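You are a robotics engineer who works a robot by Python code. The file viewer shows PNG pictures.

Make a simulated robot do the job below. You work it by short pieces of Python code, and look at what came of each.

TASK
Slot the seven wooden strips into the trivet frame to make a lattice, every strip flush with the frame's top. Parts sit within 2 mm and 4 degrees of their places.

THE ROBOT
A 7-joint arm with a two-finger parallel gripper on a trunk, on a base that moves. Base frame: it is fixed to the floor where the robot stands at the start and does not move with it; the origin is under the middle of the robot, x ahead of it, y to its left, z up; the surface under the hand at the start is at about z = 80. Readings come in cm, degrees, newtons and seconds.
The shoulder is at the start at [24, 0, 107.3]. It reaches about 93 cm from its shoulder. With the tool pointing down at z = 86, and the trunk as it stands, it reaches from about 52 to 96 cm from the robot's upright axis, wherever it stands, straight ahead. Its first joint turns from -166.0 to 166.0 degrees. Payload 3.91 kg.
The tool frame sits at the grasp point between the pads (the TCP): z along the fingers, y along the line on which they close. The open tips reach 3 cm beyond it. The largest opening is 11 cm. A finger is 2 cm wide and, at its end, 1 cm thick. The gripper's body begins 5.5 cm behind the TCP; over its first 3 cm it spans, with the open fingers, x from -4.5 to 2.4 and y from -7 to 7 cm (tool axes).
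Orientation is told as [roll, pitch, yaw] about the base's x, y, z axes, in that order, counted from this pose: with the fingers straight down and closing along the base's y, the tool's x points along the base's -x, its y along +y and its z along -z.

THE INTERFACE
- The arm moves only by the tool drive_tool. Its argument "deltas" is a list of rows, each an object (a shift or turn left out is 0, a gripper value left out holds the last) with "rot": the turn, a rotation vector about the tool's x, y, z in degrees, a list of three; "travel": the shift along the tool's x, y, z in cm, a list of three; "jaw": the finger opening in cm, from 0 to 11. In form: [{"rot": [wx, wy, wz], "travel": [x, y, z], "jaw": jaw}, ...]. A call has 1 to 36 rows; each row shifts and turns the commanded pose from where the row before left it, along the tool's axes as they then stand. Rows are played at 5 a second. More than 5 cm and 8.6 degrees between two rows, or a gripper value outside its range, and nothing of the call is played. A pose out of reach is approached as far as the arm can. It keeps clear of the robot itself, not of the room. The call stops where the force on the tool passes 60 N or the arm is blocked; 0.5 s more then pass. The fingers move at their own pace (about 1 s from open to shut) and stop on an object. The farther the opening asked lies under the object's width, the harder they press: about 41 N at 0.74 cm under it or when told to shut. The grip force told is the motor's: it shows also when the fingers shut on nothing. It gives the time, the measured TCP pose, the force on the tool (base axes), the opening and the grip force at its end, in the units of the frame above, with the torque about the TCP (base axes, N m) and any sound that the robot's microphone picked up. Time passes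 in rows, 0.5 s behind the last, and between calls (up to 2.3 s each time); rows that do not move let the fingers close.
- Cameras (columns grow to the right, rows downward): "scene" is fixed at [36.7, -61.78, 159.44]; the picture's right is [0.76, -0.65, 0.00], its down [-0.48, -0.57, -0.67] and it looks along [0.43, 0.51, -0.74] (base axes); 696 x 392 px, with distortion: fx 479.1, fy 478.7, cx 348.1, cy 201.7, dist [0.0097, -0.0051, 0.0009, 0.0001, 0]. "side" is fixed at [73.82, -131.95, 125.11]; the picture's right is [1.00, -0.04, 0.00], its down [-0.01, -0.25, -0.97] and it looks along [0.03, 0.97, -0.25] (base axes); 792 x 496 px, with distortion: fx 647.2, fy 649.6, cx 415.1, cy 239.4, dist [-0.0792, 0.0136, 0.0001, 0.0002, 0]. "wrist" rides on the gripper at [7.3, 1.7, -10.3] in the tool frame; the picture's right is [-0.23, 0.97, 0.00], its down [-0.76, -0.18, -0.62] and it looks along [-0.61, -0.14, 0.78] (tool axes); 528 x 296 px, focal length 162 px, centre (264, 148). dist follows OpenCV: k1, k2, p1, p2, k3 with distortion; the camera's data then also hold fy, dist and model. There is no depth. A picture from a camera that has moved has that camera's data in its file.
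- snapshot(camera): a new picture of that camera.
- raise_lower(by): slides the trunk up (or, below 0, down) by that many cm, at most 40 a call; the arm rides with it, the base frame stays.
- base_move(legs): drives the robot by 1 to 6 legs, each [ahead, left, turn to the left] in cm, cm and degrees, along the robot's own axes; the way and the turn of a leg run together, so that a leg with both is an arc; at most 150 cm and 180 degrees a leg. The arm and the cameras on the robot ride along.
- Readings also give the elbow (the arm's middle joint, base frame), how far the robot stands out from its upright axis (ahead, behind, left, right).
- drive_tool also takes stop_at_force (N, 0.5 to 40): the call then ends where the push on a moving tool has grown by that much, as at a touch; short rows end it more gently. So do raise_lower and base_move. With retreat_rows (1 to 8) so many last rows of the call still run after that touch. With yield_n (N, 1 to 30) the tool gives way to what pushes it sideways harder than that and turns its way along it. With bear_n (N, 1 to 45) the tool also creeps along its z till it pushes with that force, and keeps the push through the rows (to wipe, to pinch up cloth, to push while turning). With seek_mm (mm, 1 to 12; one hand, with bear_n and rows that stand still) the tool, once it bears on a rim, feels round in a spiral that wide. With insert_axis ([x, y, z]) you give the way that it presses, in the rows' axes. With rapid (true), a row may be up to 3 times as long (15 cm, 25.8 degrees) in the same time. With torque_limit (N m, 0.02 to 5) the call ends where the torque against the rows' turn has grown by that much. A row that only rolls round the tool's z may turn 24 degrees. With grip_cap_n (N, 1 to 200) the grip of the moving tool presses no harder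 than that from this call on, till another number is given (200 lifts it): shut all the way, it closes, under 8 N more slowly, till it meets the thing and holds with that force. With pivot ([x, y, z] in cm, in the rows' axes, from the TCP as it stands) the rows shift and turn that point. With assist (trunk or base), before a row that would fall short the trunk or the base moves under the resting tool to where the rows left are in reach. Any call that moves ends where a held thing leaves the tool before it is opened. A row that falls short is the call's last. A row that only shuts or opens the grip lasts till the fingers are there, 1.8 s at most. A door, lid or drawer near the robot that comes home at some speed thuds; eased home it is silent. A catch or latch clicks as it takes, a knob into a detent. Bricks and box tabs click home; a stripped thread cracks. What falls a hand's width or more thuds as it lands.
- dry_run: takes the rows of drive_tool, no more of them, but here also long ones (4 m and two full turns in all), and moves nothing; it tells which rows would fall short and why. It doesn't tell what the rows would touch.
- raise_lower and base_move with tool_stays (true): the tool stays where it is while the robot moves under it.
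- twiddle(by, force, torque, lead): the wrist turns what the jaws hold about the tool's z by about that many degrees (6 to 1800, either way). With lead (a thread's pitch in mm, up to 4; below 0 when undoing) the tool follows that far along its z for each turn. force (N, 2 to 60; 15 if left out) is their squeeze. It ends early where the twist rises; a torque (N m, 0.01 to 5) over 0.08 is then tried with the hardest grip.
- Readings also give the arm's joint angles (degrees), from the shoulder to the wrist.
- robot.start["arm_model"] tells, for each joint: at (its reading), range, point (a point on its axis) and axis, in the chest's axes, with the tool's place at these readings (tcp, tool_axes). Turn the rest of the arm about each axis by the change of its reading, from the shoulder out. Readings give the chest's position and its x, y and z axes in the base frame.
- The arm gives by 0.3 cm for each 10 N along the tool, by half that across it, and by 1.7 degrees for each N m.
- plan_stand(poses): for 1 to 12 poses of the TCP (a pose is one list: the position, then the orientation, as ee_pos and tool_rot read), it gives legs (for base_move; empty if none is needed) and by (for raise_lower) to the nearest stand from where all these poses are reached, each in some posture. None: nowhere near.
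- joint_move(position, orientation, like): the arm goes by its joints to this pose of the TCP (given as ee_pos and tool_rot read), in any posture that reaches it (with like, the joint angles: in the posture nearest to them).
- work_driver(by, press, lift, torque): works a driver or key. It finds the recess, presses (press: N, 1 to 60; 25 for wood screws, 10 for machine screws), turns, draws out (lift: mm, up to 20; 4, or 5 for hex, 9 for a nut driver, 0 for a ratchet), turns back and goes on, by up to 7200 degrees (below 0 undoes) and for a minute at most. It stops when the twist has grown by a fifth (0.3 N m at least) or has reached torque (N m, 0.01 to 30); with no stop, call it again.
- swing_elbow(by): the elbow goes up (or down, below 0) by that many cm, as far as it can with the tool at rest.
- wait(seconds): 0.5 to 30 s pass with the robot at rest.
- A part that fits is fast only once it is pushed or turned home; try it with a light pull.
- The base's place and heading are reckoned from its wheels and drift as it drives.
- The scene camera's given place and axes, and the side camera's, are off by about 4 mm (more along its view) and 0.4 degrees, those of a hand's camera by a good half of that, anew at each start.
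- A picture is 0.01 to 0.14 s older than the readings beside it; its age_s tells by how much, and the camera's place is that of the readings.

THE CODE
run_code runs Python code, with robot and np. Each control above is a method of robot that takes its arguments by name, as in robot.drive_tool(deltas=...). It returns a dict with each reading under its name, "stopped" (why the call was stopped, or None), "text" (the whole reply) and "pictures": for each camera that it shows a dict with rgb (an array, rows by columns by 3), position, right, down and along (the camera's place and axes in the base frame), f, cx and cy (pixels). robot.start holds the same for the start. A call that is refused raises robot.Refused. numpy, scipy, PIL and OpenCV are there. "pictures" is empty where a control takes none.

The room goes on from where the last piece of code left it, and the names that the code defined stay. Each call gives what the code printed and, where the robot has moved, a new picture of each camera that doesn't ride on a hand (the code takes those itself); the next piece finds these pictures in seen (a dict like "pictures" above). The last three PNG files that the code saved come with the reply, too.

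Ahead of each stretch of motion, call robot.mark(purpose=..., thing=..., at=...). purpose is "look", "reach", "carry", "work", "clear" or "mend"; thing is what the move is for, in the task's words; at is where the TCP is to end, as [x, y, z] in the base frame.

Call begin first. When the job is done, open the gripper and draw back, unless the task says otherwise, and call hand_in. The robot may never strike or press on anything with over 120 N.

Request:
begin()

```text
The code runs in /workdir/runs/start0.
t: 0.0
ee_pos: [59.54, 21.87, 111.85]
tool_rot: [0.0, 0.0, 0.0]
force: [-1.0, -0.3, -0.4]
moment: [0.02, 0.02, 0.0]
width: 10.99
gripper_force: 0.2
joint angles: [-85.7, 101.6, 59.7, 106.7, 68.4, 114.5, 151.1]
elbow: [29.52, 34.35, 116.43]
trunk travel left (down, up): [-58.8, 9.5]
robot x, y, heading: [0.05, -0.11, 0.0]
stands out: [64.4, 34.0, 41.4, 34.0]
chest position: [13.89, 0.0, 107.22]
chest axes: [[1.0, 0.0, 0.0], [0.0, 1.0, 0.0], [0.0, 0.0, 1.0]]
at 0 s; pictures: scene, side
```

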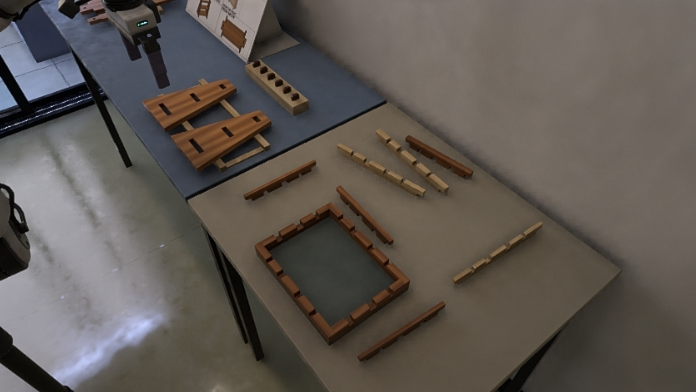

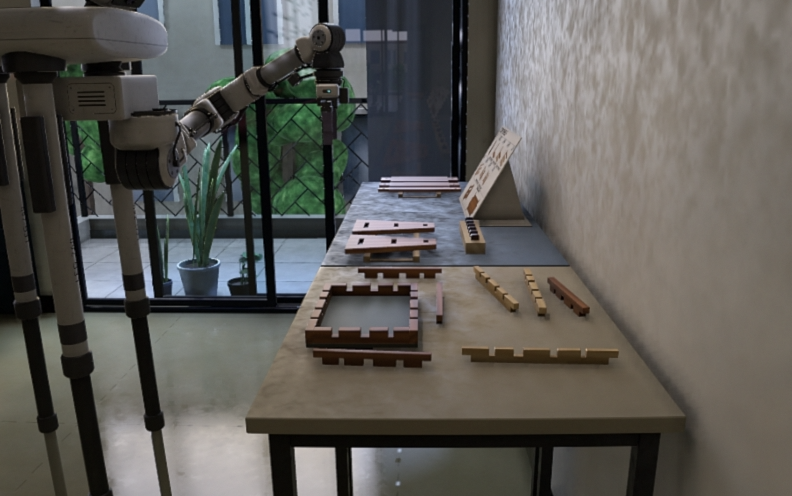

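```python
from PIL import Image
import cv2, json
print(robot.start.keys())
print(robot.start['text'])
print(robot.start['arm_model'])
P=robot.start['pictures']
for k,v in P.items():
    print(k,{a:b for a,b in v.items() if a!='rgb'}, v['rgb'].shape)
def crop(img,box,s,name):
    im=Image.fromarray(img).crop(box); im=im.resize((int(im.width*s),int(im.height*s)),Image.BICUBIC); im.save(name)
crop(P['scene']['rgb'],(220,110,570,380),4,'a.png')
crop(P['side']['rgb'],(280,250,640,390),4,'b.png')
w=robot.snapshot(camera='wrist')
print(w.keys())
print({a:b for a,b in w['pictures']['wrist'].items() if a!='rgb'})
crop(w['pictures']['wrist']['rgb'],(0,0,528,296),2.5,'c.png')
```

```text
dict_keys(['stopped', 'text', 't', 'ee_pos', 'tool_rot', 'force', 'moment', 'width', 'gripper_force', 'joint angles', 'elbow', 'trunk travel left (down, up)', 'robot x, y, heading', 'stands out', 'chest position', 'chest axes', 'pictures', 'arm_model'])
t: 0.0
ee_pos: [59.54, 21.87, 111.85]
tool_rot: [0.0, 0.0, 0.0]
force: [-1.0, -0.3, -0.4]
moment: [0.02, 0.02, 0.0]
width: 10.99
gripper_force: 0.2
joint angles: [-85.7, 101.6, 59.7, 106.7, 68.4, 114.5, 151.1]
elbow: [29.52, 34.35, 116.43]
trunk travel left (down, up): [-58.8, 9.5]
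robot x, y, heading: [0.05, -0.11, 0.0]
stands out: [64.4, 34.0, 41.4, 34.0]
chest position: [13.89, 0.0, 107.22]
chest axes: [[1.0, 0.0, 0.0], [0.0, 1.0, 0.0], [0.0, 0.0, 1.0]]
{'at': [-85.71, 101.62, 59.7, 106.72, 68.39, 114.5, 151.1], 'range': [[-164.0, 164.0], [-66.0, 124.0], [-147.0, 147.0], [2.0, 147.0], [-164.0, 164.0], [-115.0, 115.0], [-172.0, 172.0]], 'point': [[10.0, 0.0, 10.0], [10.0, 0.0, 0.0], [10.79, 10.55, 2.18], [15.65, 34.58, 8.99], [25.94, 32.64, 14.96], [45.43, 21.88, 25.13], [45.43, 21.87, 18.13]], 'axis': [[0.0, 0.0, -1.0], [0.9972, -0.0748, 0.0], [0.0733, 0.9768, 0.2014], [0.5161, 0.1357, -0.8457], [0.7963, -0.4398, 0.4153], [0.4835, 0.8754, 0.0001], [0.0006, -0.0002, -1.0]], 'slides': [False, False, False, False, False, False, False], 'tcp': [45.44, 21.87, 4.63], 'tool_axes': [[-1.0, 0.0002, -0.0006], [0.0002, 1.0, -0.0002], [0.0006, -0.0002, -1.0]]}
scene {'position': array([ 36.7 , -61.78, 159.44]), 'right': array([ 0.7614, -0.6482,  0.    ]), 'down': array([-0.4826, -0.5669, -0.6676]), 'along': array([ 0.4328,  0.5083, -0.7445]), 'f': 479.1, 'cx': 348.1, 'cy': 201.7, 'fy': 478.7, 'dist': array([ 0.0097, -0.0051,  0.0009,  0.0001,  0.    ]), 'model': 'radial', 'age_s': 0.029} (392, 696, 3)
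wrist {'position': array([ 52.11,  23.63, 122.35]), 'right': array([ 0.2254,  0.9743, -0.0017]), 'down': array([ 0.7615, -0.175 ,  0.6241]), 'along': array([ 0.6077, -0.142 , -0.7813]), 'f': 161.7, 'cx': 264.0, 'cy': 148.0, 'age_s': 0.048} (296, 528, 3)
side {'position': array([  73.82, -131.95,  125.11]), 'right': array([ 0.9994, -0.0355,  0.    ]), 'down': array([-0.0089, -0.2517, -0.9678]), 'along': array([ 0.0344,  0.9672, -0.2519]), 'f': 647.2, 'cx': 415.1, 'cy': 239.4, 'fy': 649.6, 'dist': array([-0.0792,  0.0136,  0.0001,  0.0002,  0.    ]), 'model': 'radial', 'age_s': 0.049} (496, 792, 3)
dict_keys(['stopped', 'text', 'taken', 'pictures'])
{'position': array([ 52.11,  23.63, 122.35]), 'right': array([ 0.2254,  0.9743, -0.0017]), 'down': array([ 0.7615, -0.175 ,  0.6241]), 'along': array([ 0.6077, -0.142 , -0.7813]), 'f': 161.7, 'cx': 264.0, 'cy': 148.0, 'age_s': 0.048}
at 0 s; pictures: a.png, b.png, c.png
```

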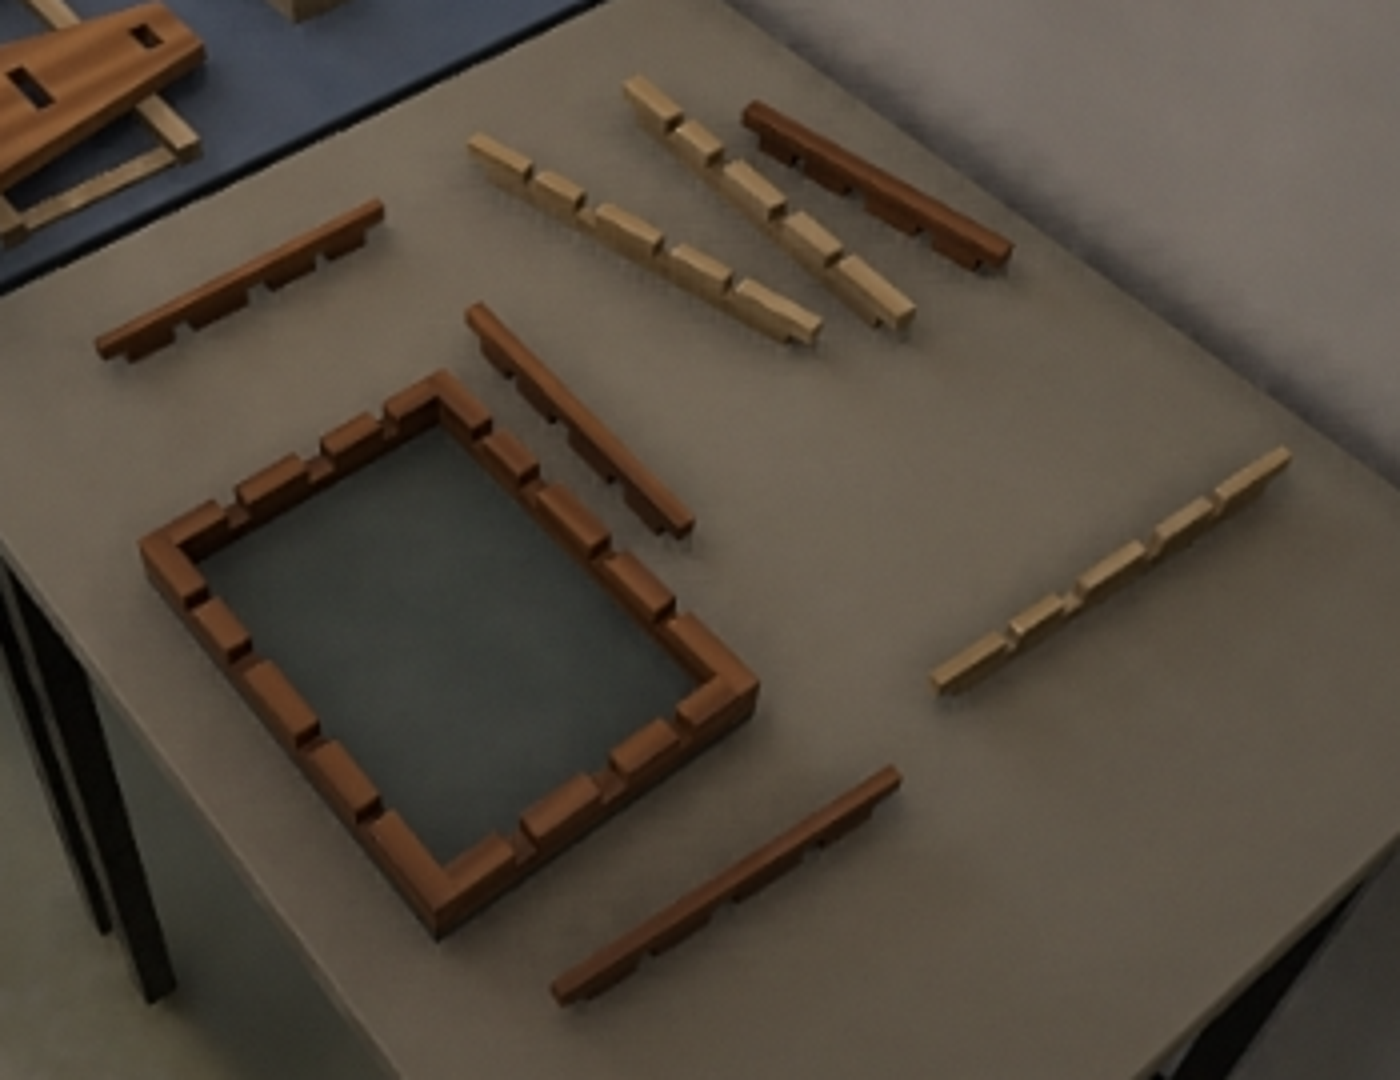

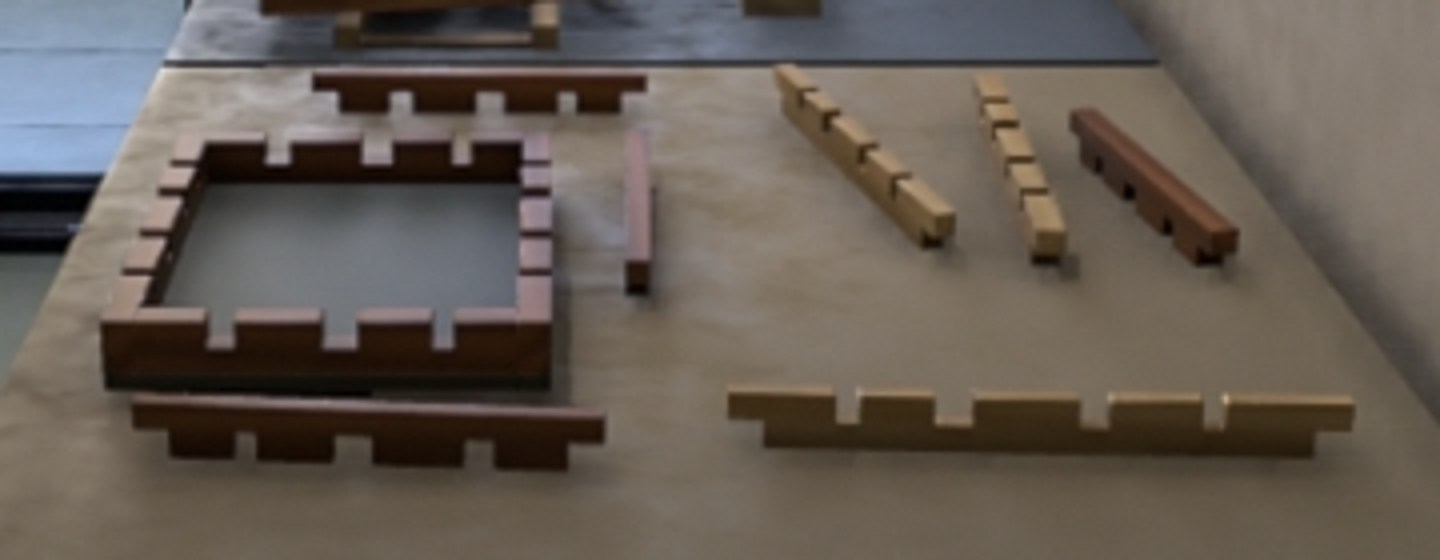

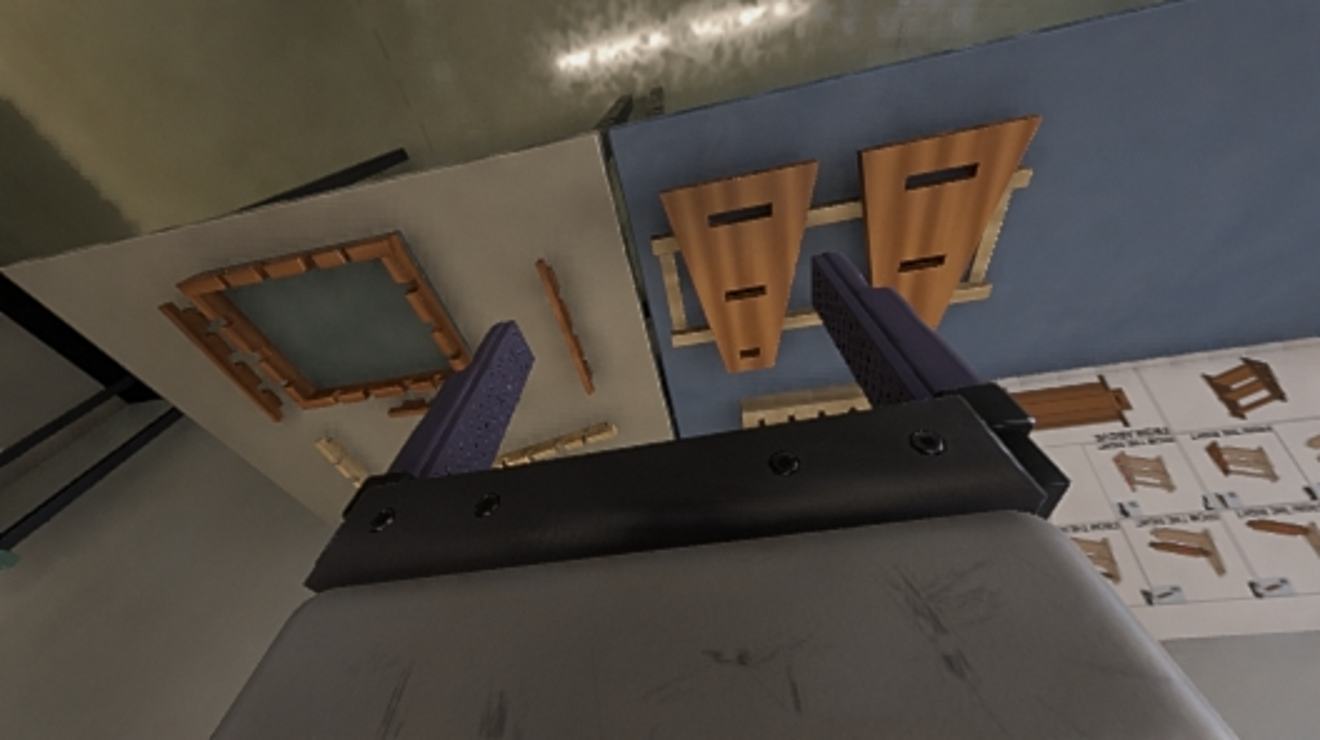

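```python
def snap(cam,n=1):
    ims=[]
    for i in range(n):
        p=robot.snapshot(camera=cam)['pictures'][cam]; ims.append(p['rgb'].astype(float))
    p=dict(p); p['img']=np.mean(ims,0); p['sd']=np.std(ims,0).mean()
    return p
S0=snap('scene',8); D0=snap('side',8); W0=snap('wrist',8)
print(S0['sd'],D0['sd'],W0['sd'])
def zoom(img,box,s,name=None,gamma=0.7,grid=10,gain=1.0):
    x0,y0,x1,y1=box
    im=np.clip((np.clip(img,0,255)/255.)**gamma*gain,0,1)*255
    M=np.array([[s,0,-x0*s],[0,s,-y0*s]],float)
    o=cv2.warpAffine(im.astype(np.float32),M,(int((x1-x0)*s),int((y1-y0)*s)),flags=cv2.INTER_CUBIC)
    o=np.ascontiguousarray(np.clip(o,0,255).astype(np.uint8))
    if grid:
        for x in range(int(np.ceil(x0/grid)*grid),int(x1),grid):
            cv2.line(o,(int((x-x0)*s),0),(int((x-x0)*s),8),(255,255,0),1); cv2.putText(o,str(x),(int((x-x0)*s)+2,20),0,0.4,(255,255,0),1)
        for y in range(int(np.ceil(y0/grid)*grid),int(y1),grid):
            cv2.line(o,(0,int((y-y0)*s)),(8,int((y-y0)*s)),(255,255,0),1); cv2.putText(o,str(y),(10,int((y-y0)*s)+4),0,0.4,(255,255,0),1)
    if name: Image.fromarray(o).save(name)
    return o
zoom(D0['img'],(295,260,455,375),9,'a.png')
zoom(D0['img'],(455,260,630,375),8,'b.png')
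zoom(S0['img'],(325,120,485,210),9,'c.png')
```

```text
0.7124950129059154 0.7008448842507613 3.2617048819904237
at 0 s; pictures: a.png, b.png, c.png
```

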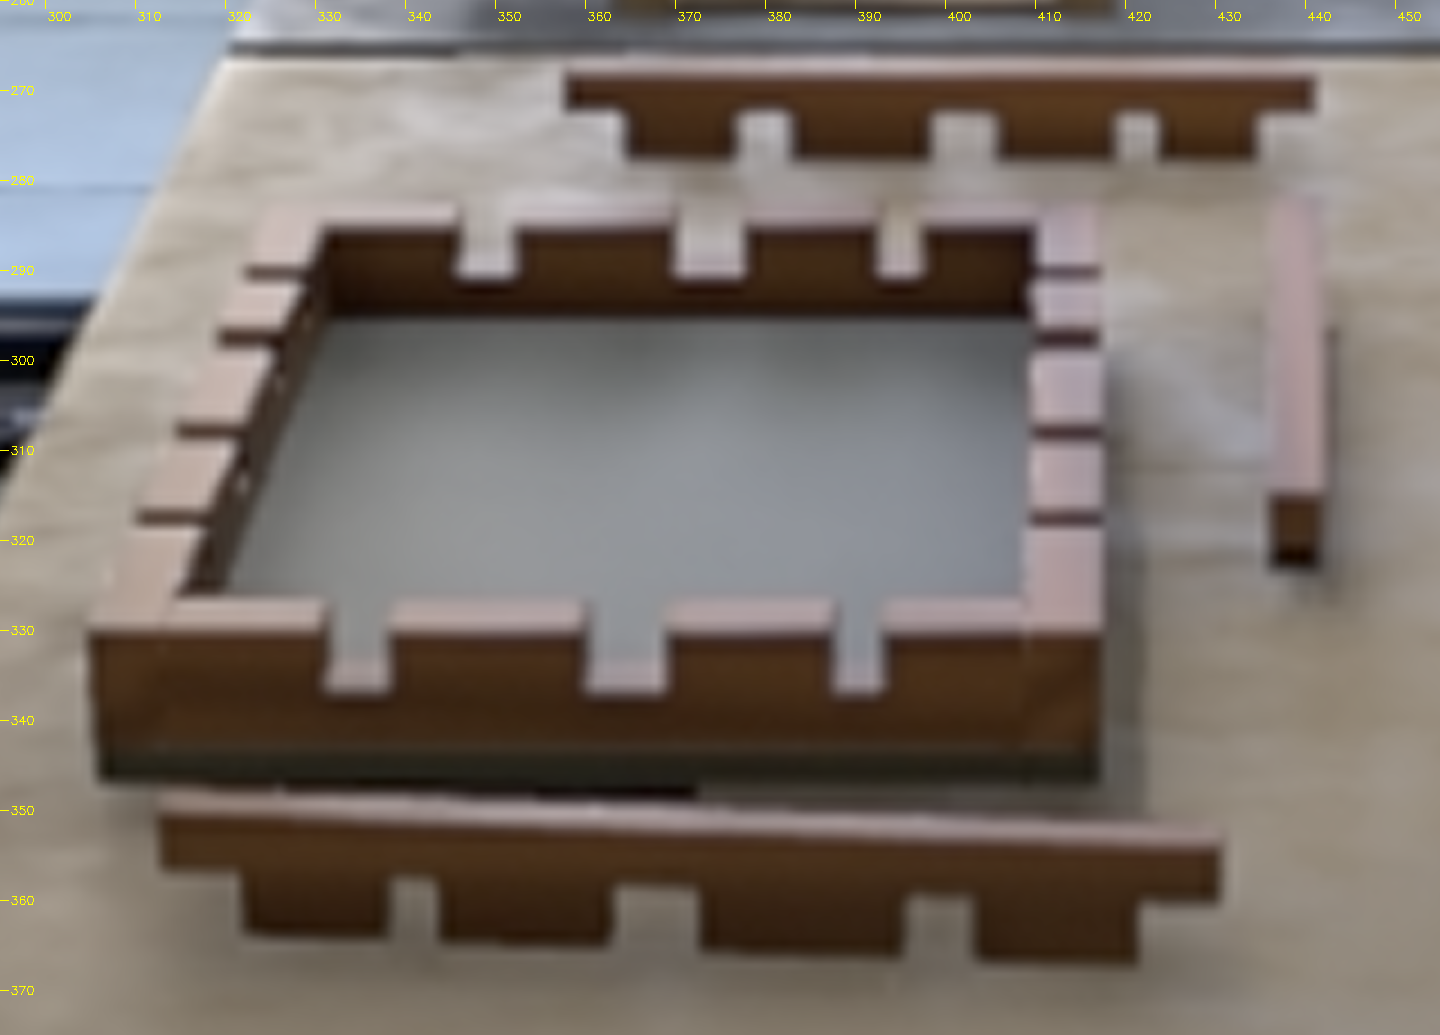

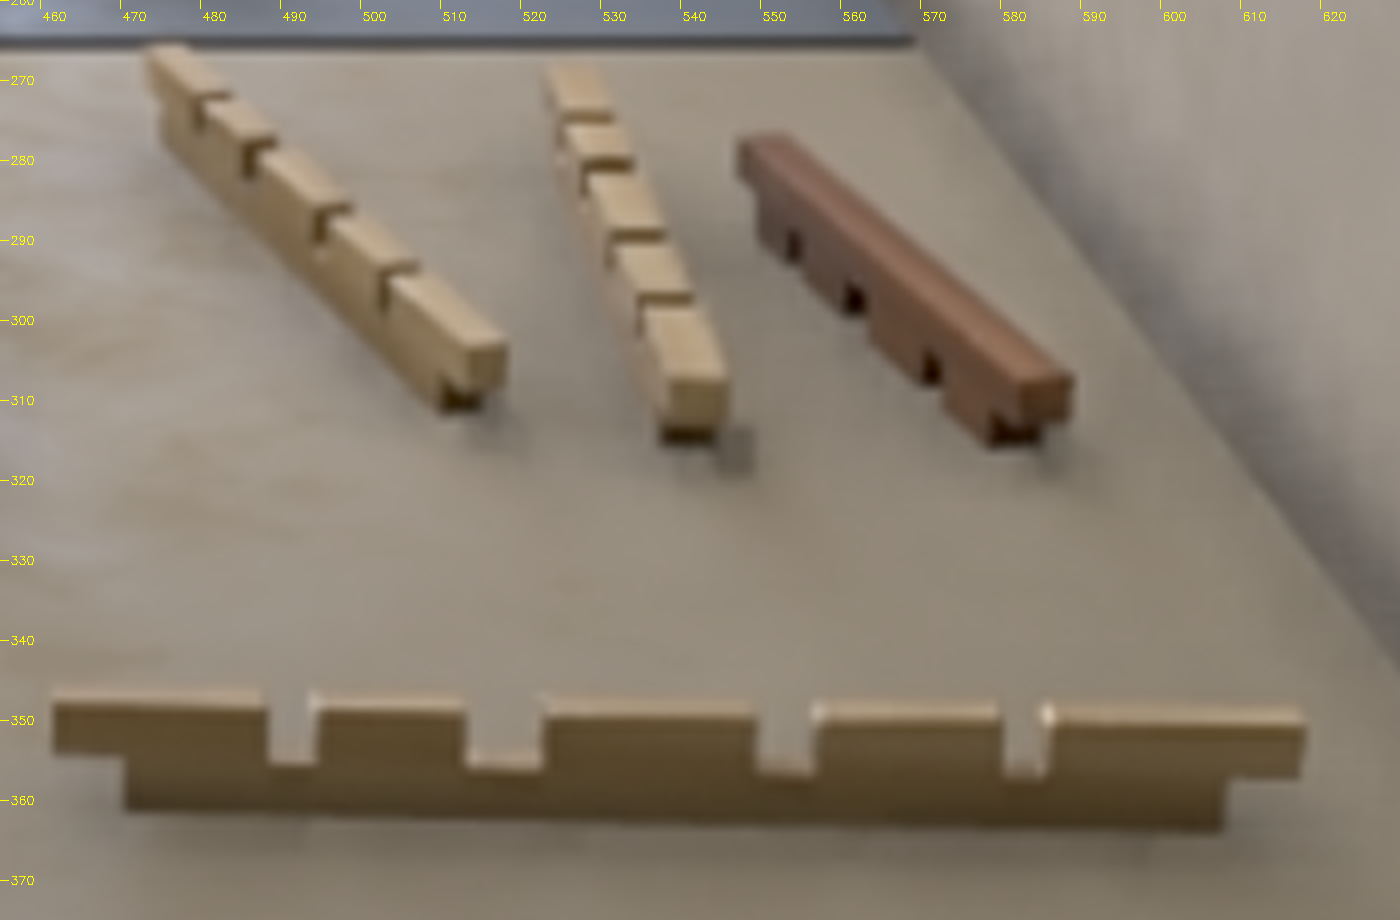

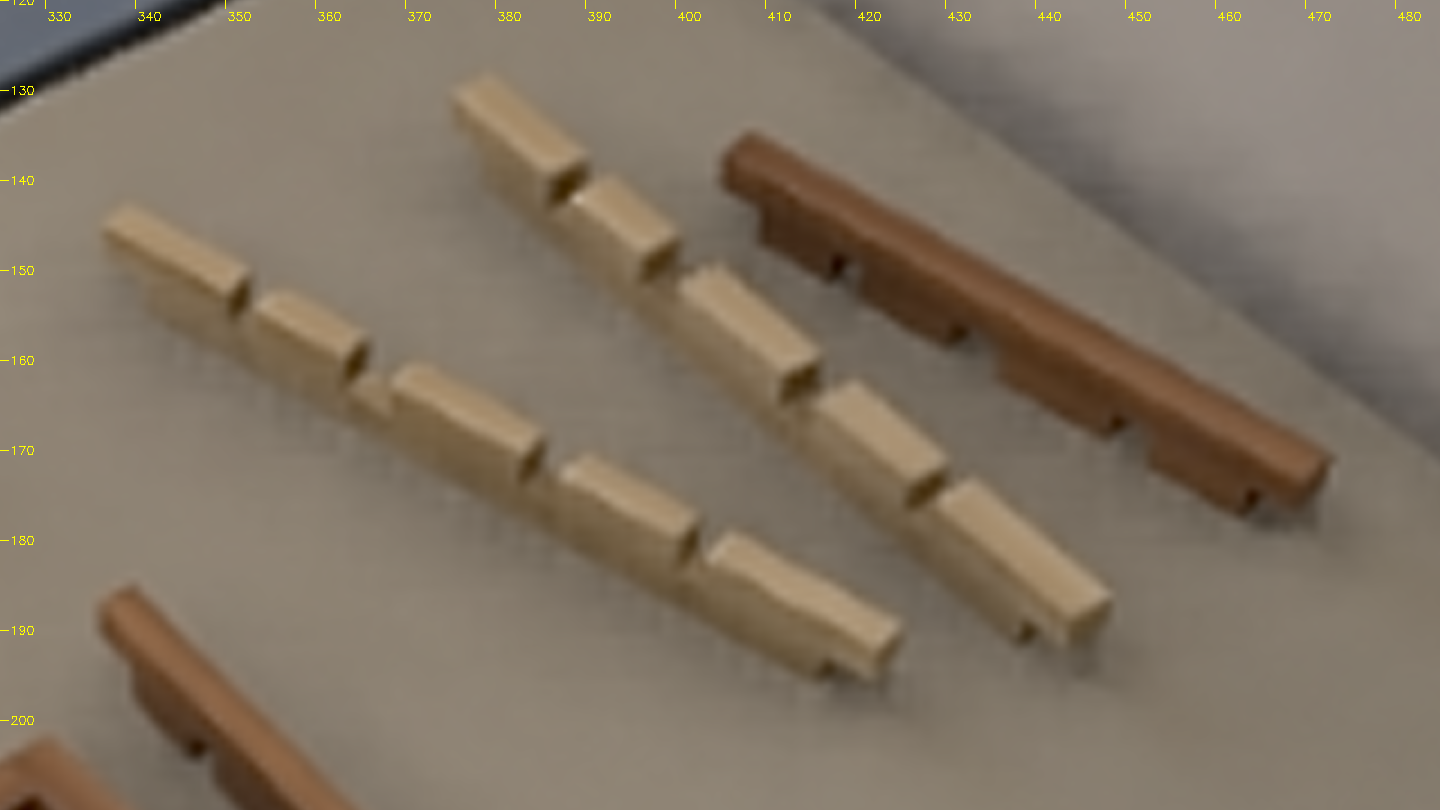

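```python
zoom(S0['img'],(245,180,420,350),7,'a.png')
zoom(S0['img'],(350,215,550,370),7,'b.png')
zoom(S0['img'],(235,150,405,255),8,'c.png')
```

```text
at 0 s; pictures: a.png, b.png, c.png
```

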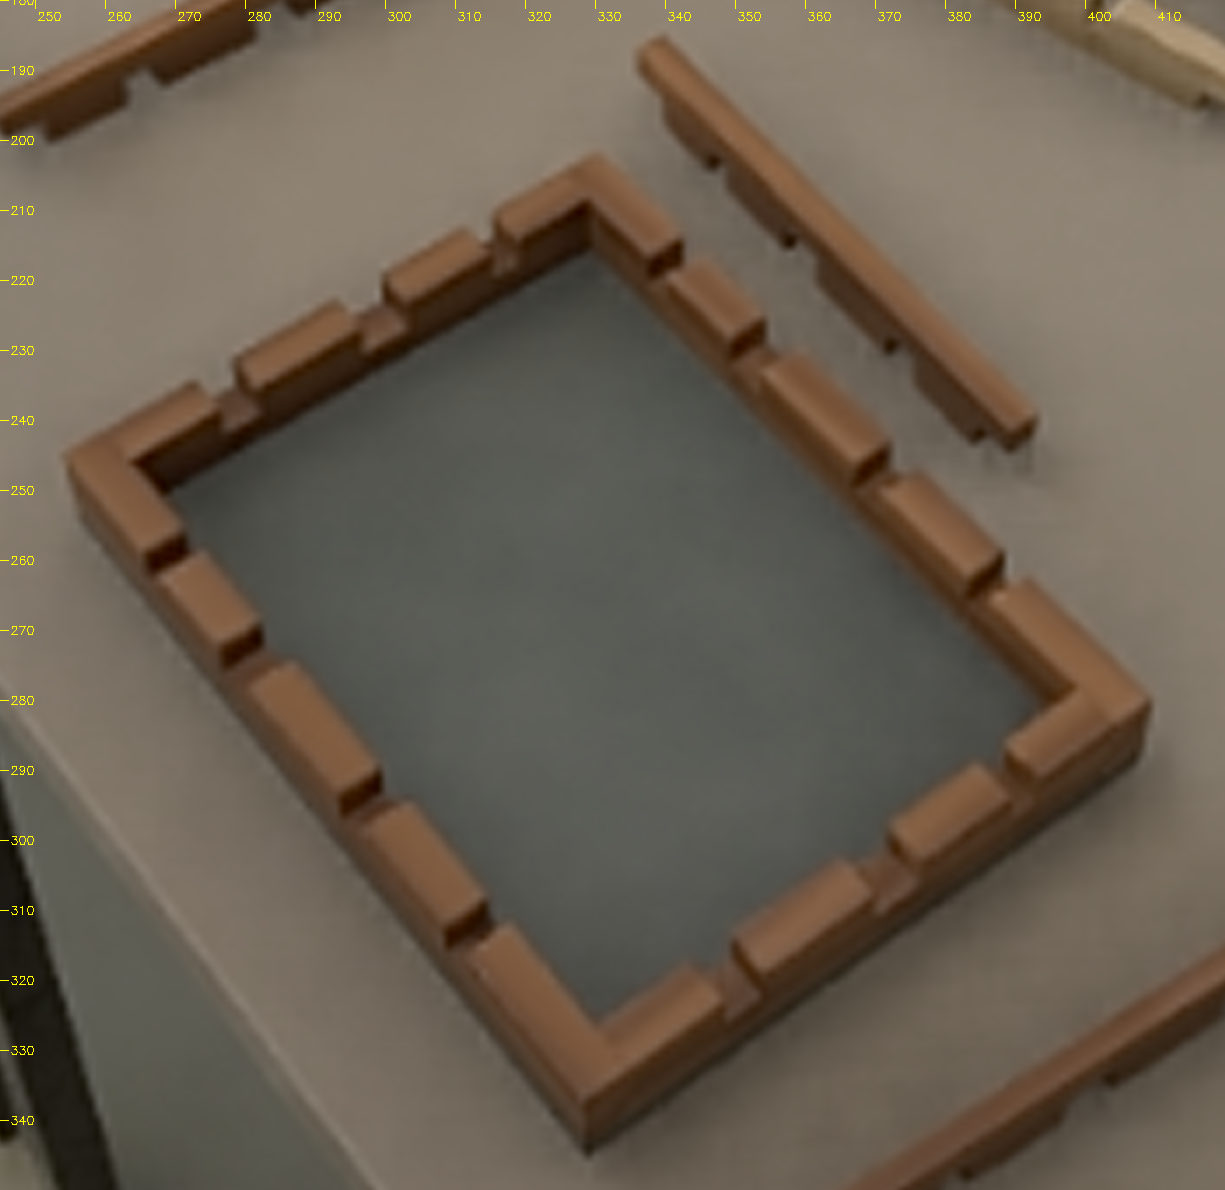

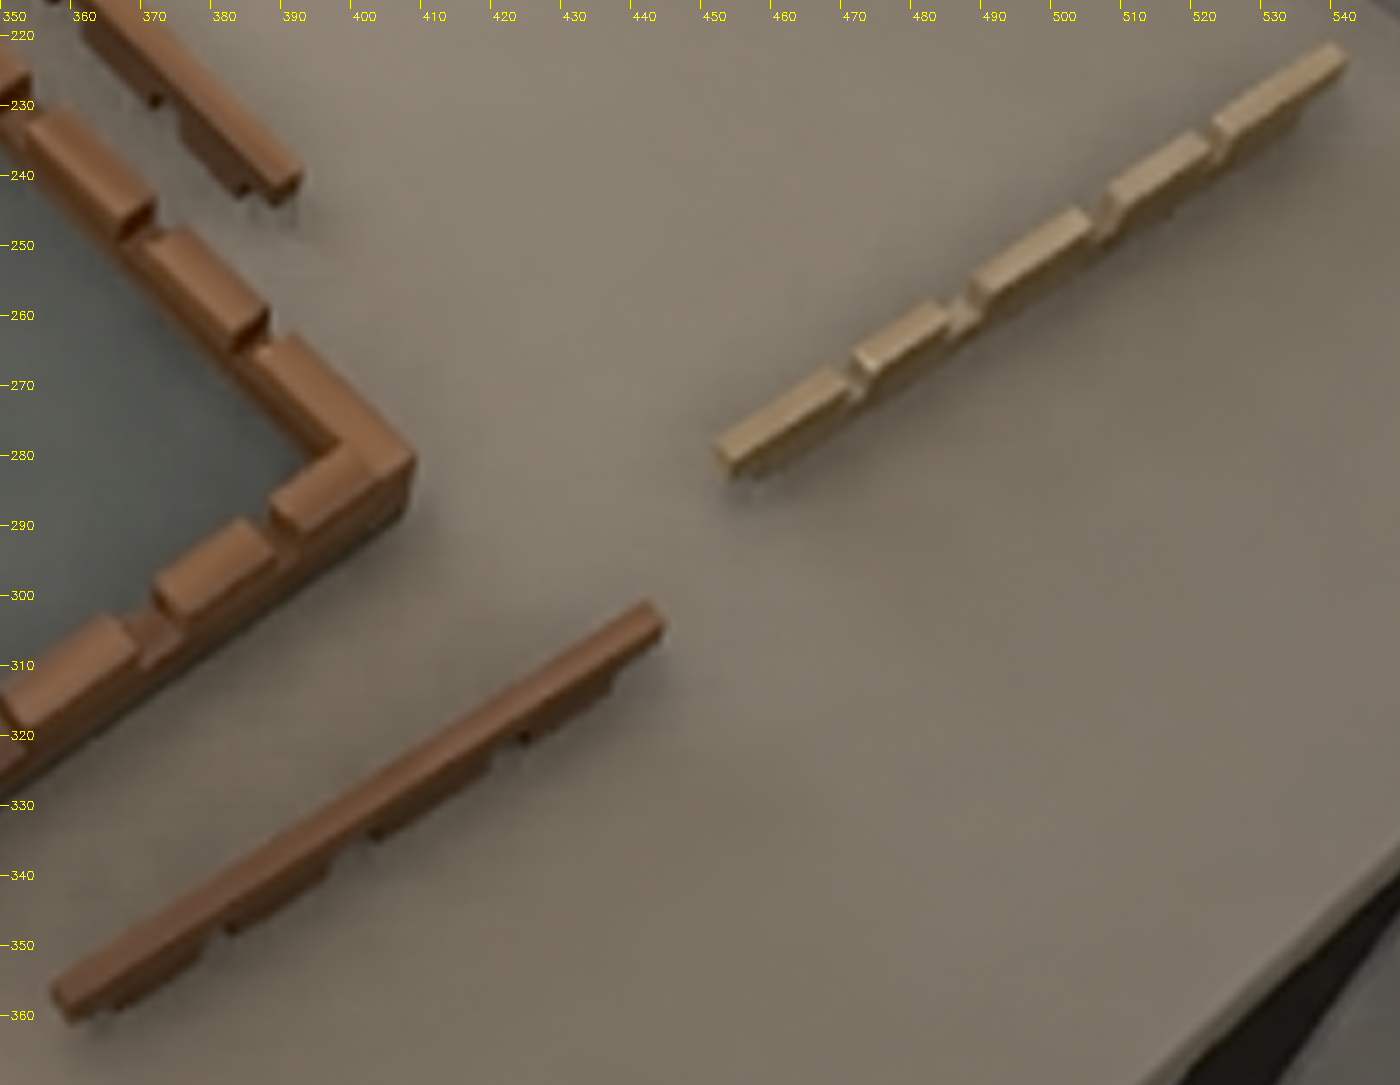

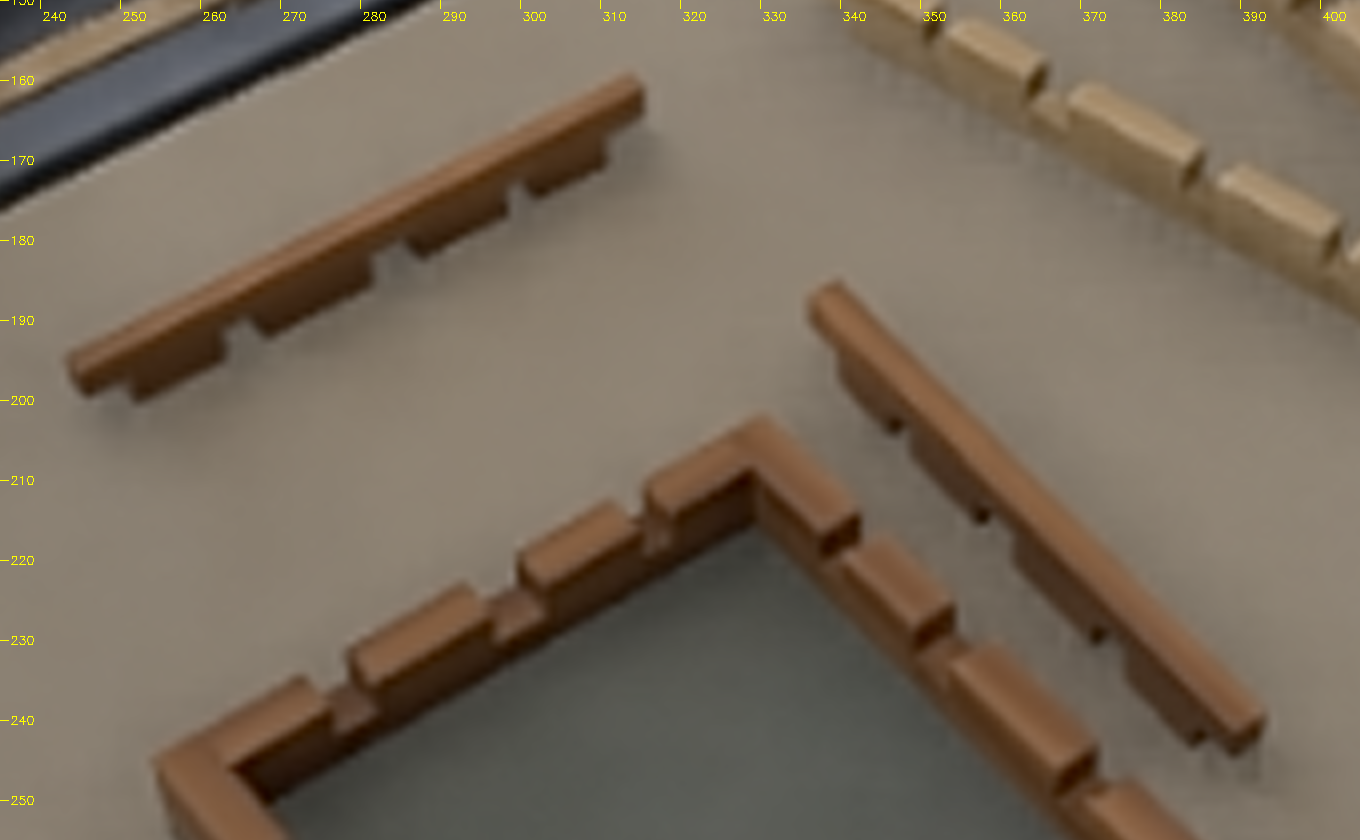

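```python
from scipy.spatial.transform import Rotation as Rot
from scipy.optimize import least_squares
class Cam:
    def __init__(s,p):
        s.p=np.array(p['position'],float); R=np.array([p['right'],p['down'],p['along']],float)
        U,_,Vt=np.linalg.svd(R); s.R=U@Vt
        s.fx=p['f']; s.fy=p.get('fy',p['f']); s.cx=p['cx']; s.cy=p['cy']; s.d=np.array(p.get('dist',np.zeros(5)),float)
    def copy(s):
        import copy; return copy.deepcopy(s)
    def proj(s,X):
        X=np.asarray(X,float); c=(X-s.p)@s.R.T; x=c[...,0]/c[...,2]; y=c[...,1]/c[...,2]
        k1,k2,p1,p2,k3=s.d; r2=x*x+y*y; f=1+k1*r2+k2*r2*r2+k3*r2**3
        xd=x*f+2*p1*x*y+p2*(r2+2*x*x); yd=y*f+p1*(r2+2*y*y)+2*p2*x*y
        return np.stack([s.fx*xd+s.cx,s.fy*yd+s.cy],-1)
    def ray(s,uv):
        uv=np.asarray(uv,float); sh=uv.shape
        K=np.array([[s.fx,0,s.cx],[0,s.fy,s.cy],[0,0,1]])
        n=cv2.undistortPoints(uv.reshape(-1,1,2),K,s.d).reshape(-1,2)
        d=np.c_[n,np.ones(len(n))]@s.R
        return d.reshape(sh[:-1]+(3,))
    def onz(s,uv,z):
        d=s.ray(uv); return s.p+d*((z-s.p[2])/d[...,2])[...,None]
cS=Cam(S0); cD=Cam(D0); cW=Cam(W0)
def tri(obs):
    A=np.zeros((3,3)); b=np.zeros(3)
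    for c,uv in obs:
        d=c.ray(uv); d/=np.linalg.norm(d); M=np.eye(3)-np.outer(d,d); A+=M; b+=M@c.p
    X=np.linalg.solve(A,b); return X,[np.round(c.proj(X)-uv,1) for c,uv in obs]
np.set_printoptions(precision=3,suppress=True,linewidth=160)
for n,a,b in [('F--',(328.8,337.5),(304.7,330)),('F+-',(409.5,280),(417.3,330)),('F++',(330.3,201.7),(417,282.5)),('F-+',(254.2,245.2),(324.5,282.5)),('Fbot',(329,345),(306,347)),
   ('L3a',(454.3,280.5),(461.5,348)),('L3b',(542.7,223.3),(618,350.5)),('D4a',(359.5,358.5),(312.6,350.3)),('D4b',(445,303.5),(430.6,353.7)),('D1a',(245,196.5),(357.8,268.3)),('D1b',(315.6,161),(441,268.3))]:
    print(n,*tri([(cS,a),(cD,b)]))
import shutil,os
print(shutil.which('gcc'),shutil.which('cc'),os.cpu_count())
try:
    import numba; print('numba')
except Exception as e: print(e)
```

```text
F-- [ 58.676 -31.157  83.323] [array([ 1. , -1.8]), array([-1.8,  0.9])]
F+- [ 77.399 -31.966  83.342] [array([ 1.1, -1.9]), array([-2. ,  1.4])]
F++ [78.369 -7.242 83.429] [array([ 0.8, -1.3]), array([-1.3,  1. ])]
F-+ [59.607 -6.529 83.459] [array([ 0.8, -1.2]), array([-1.2,  0.7])]
Fbot [ 58.72  -31.017  80.194] [array([ 1. , -1.8]), array([-1.9,  0.9])]
L3a [ 84.277 -37.131  82.31 ] [array([ 1. , -1.7]), array([-1.9,  1.4])]
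L3b [108.782 -39.828  82.509] [array([ 1.2, -1.7]), array([-2. ,  1.8])]
D4a [ 60.581 -36.964  82.236] [array([ 1.1, -2.1]), array([-2.2,  1.1])]
D4b [ 79.206 -39.316  82.42 ] [array([ 1.1, -1.8]), array([-2.1,  1.4])]
D1a [65.687  6.843 82.274] [array([ 0.7, -1.1]), array([-1. ,  0.7])]
D1b [84.276  5.628 82.434] [array([ 0.6, -1. ]), array([-0.9,  0.7])]
None None 2
No module named 'numba'
at 0 s; pictures: none, as the robot has not moved
```

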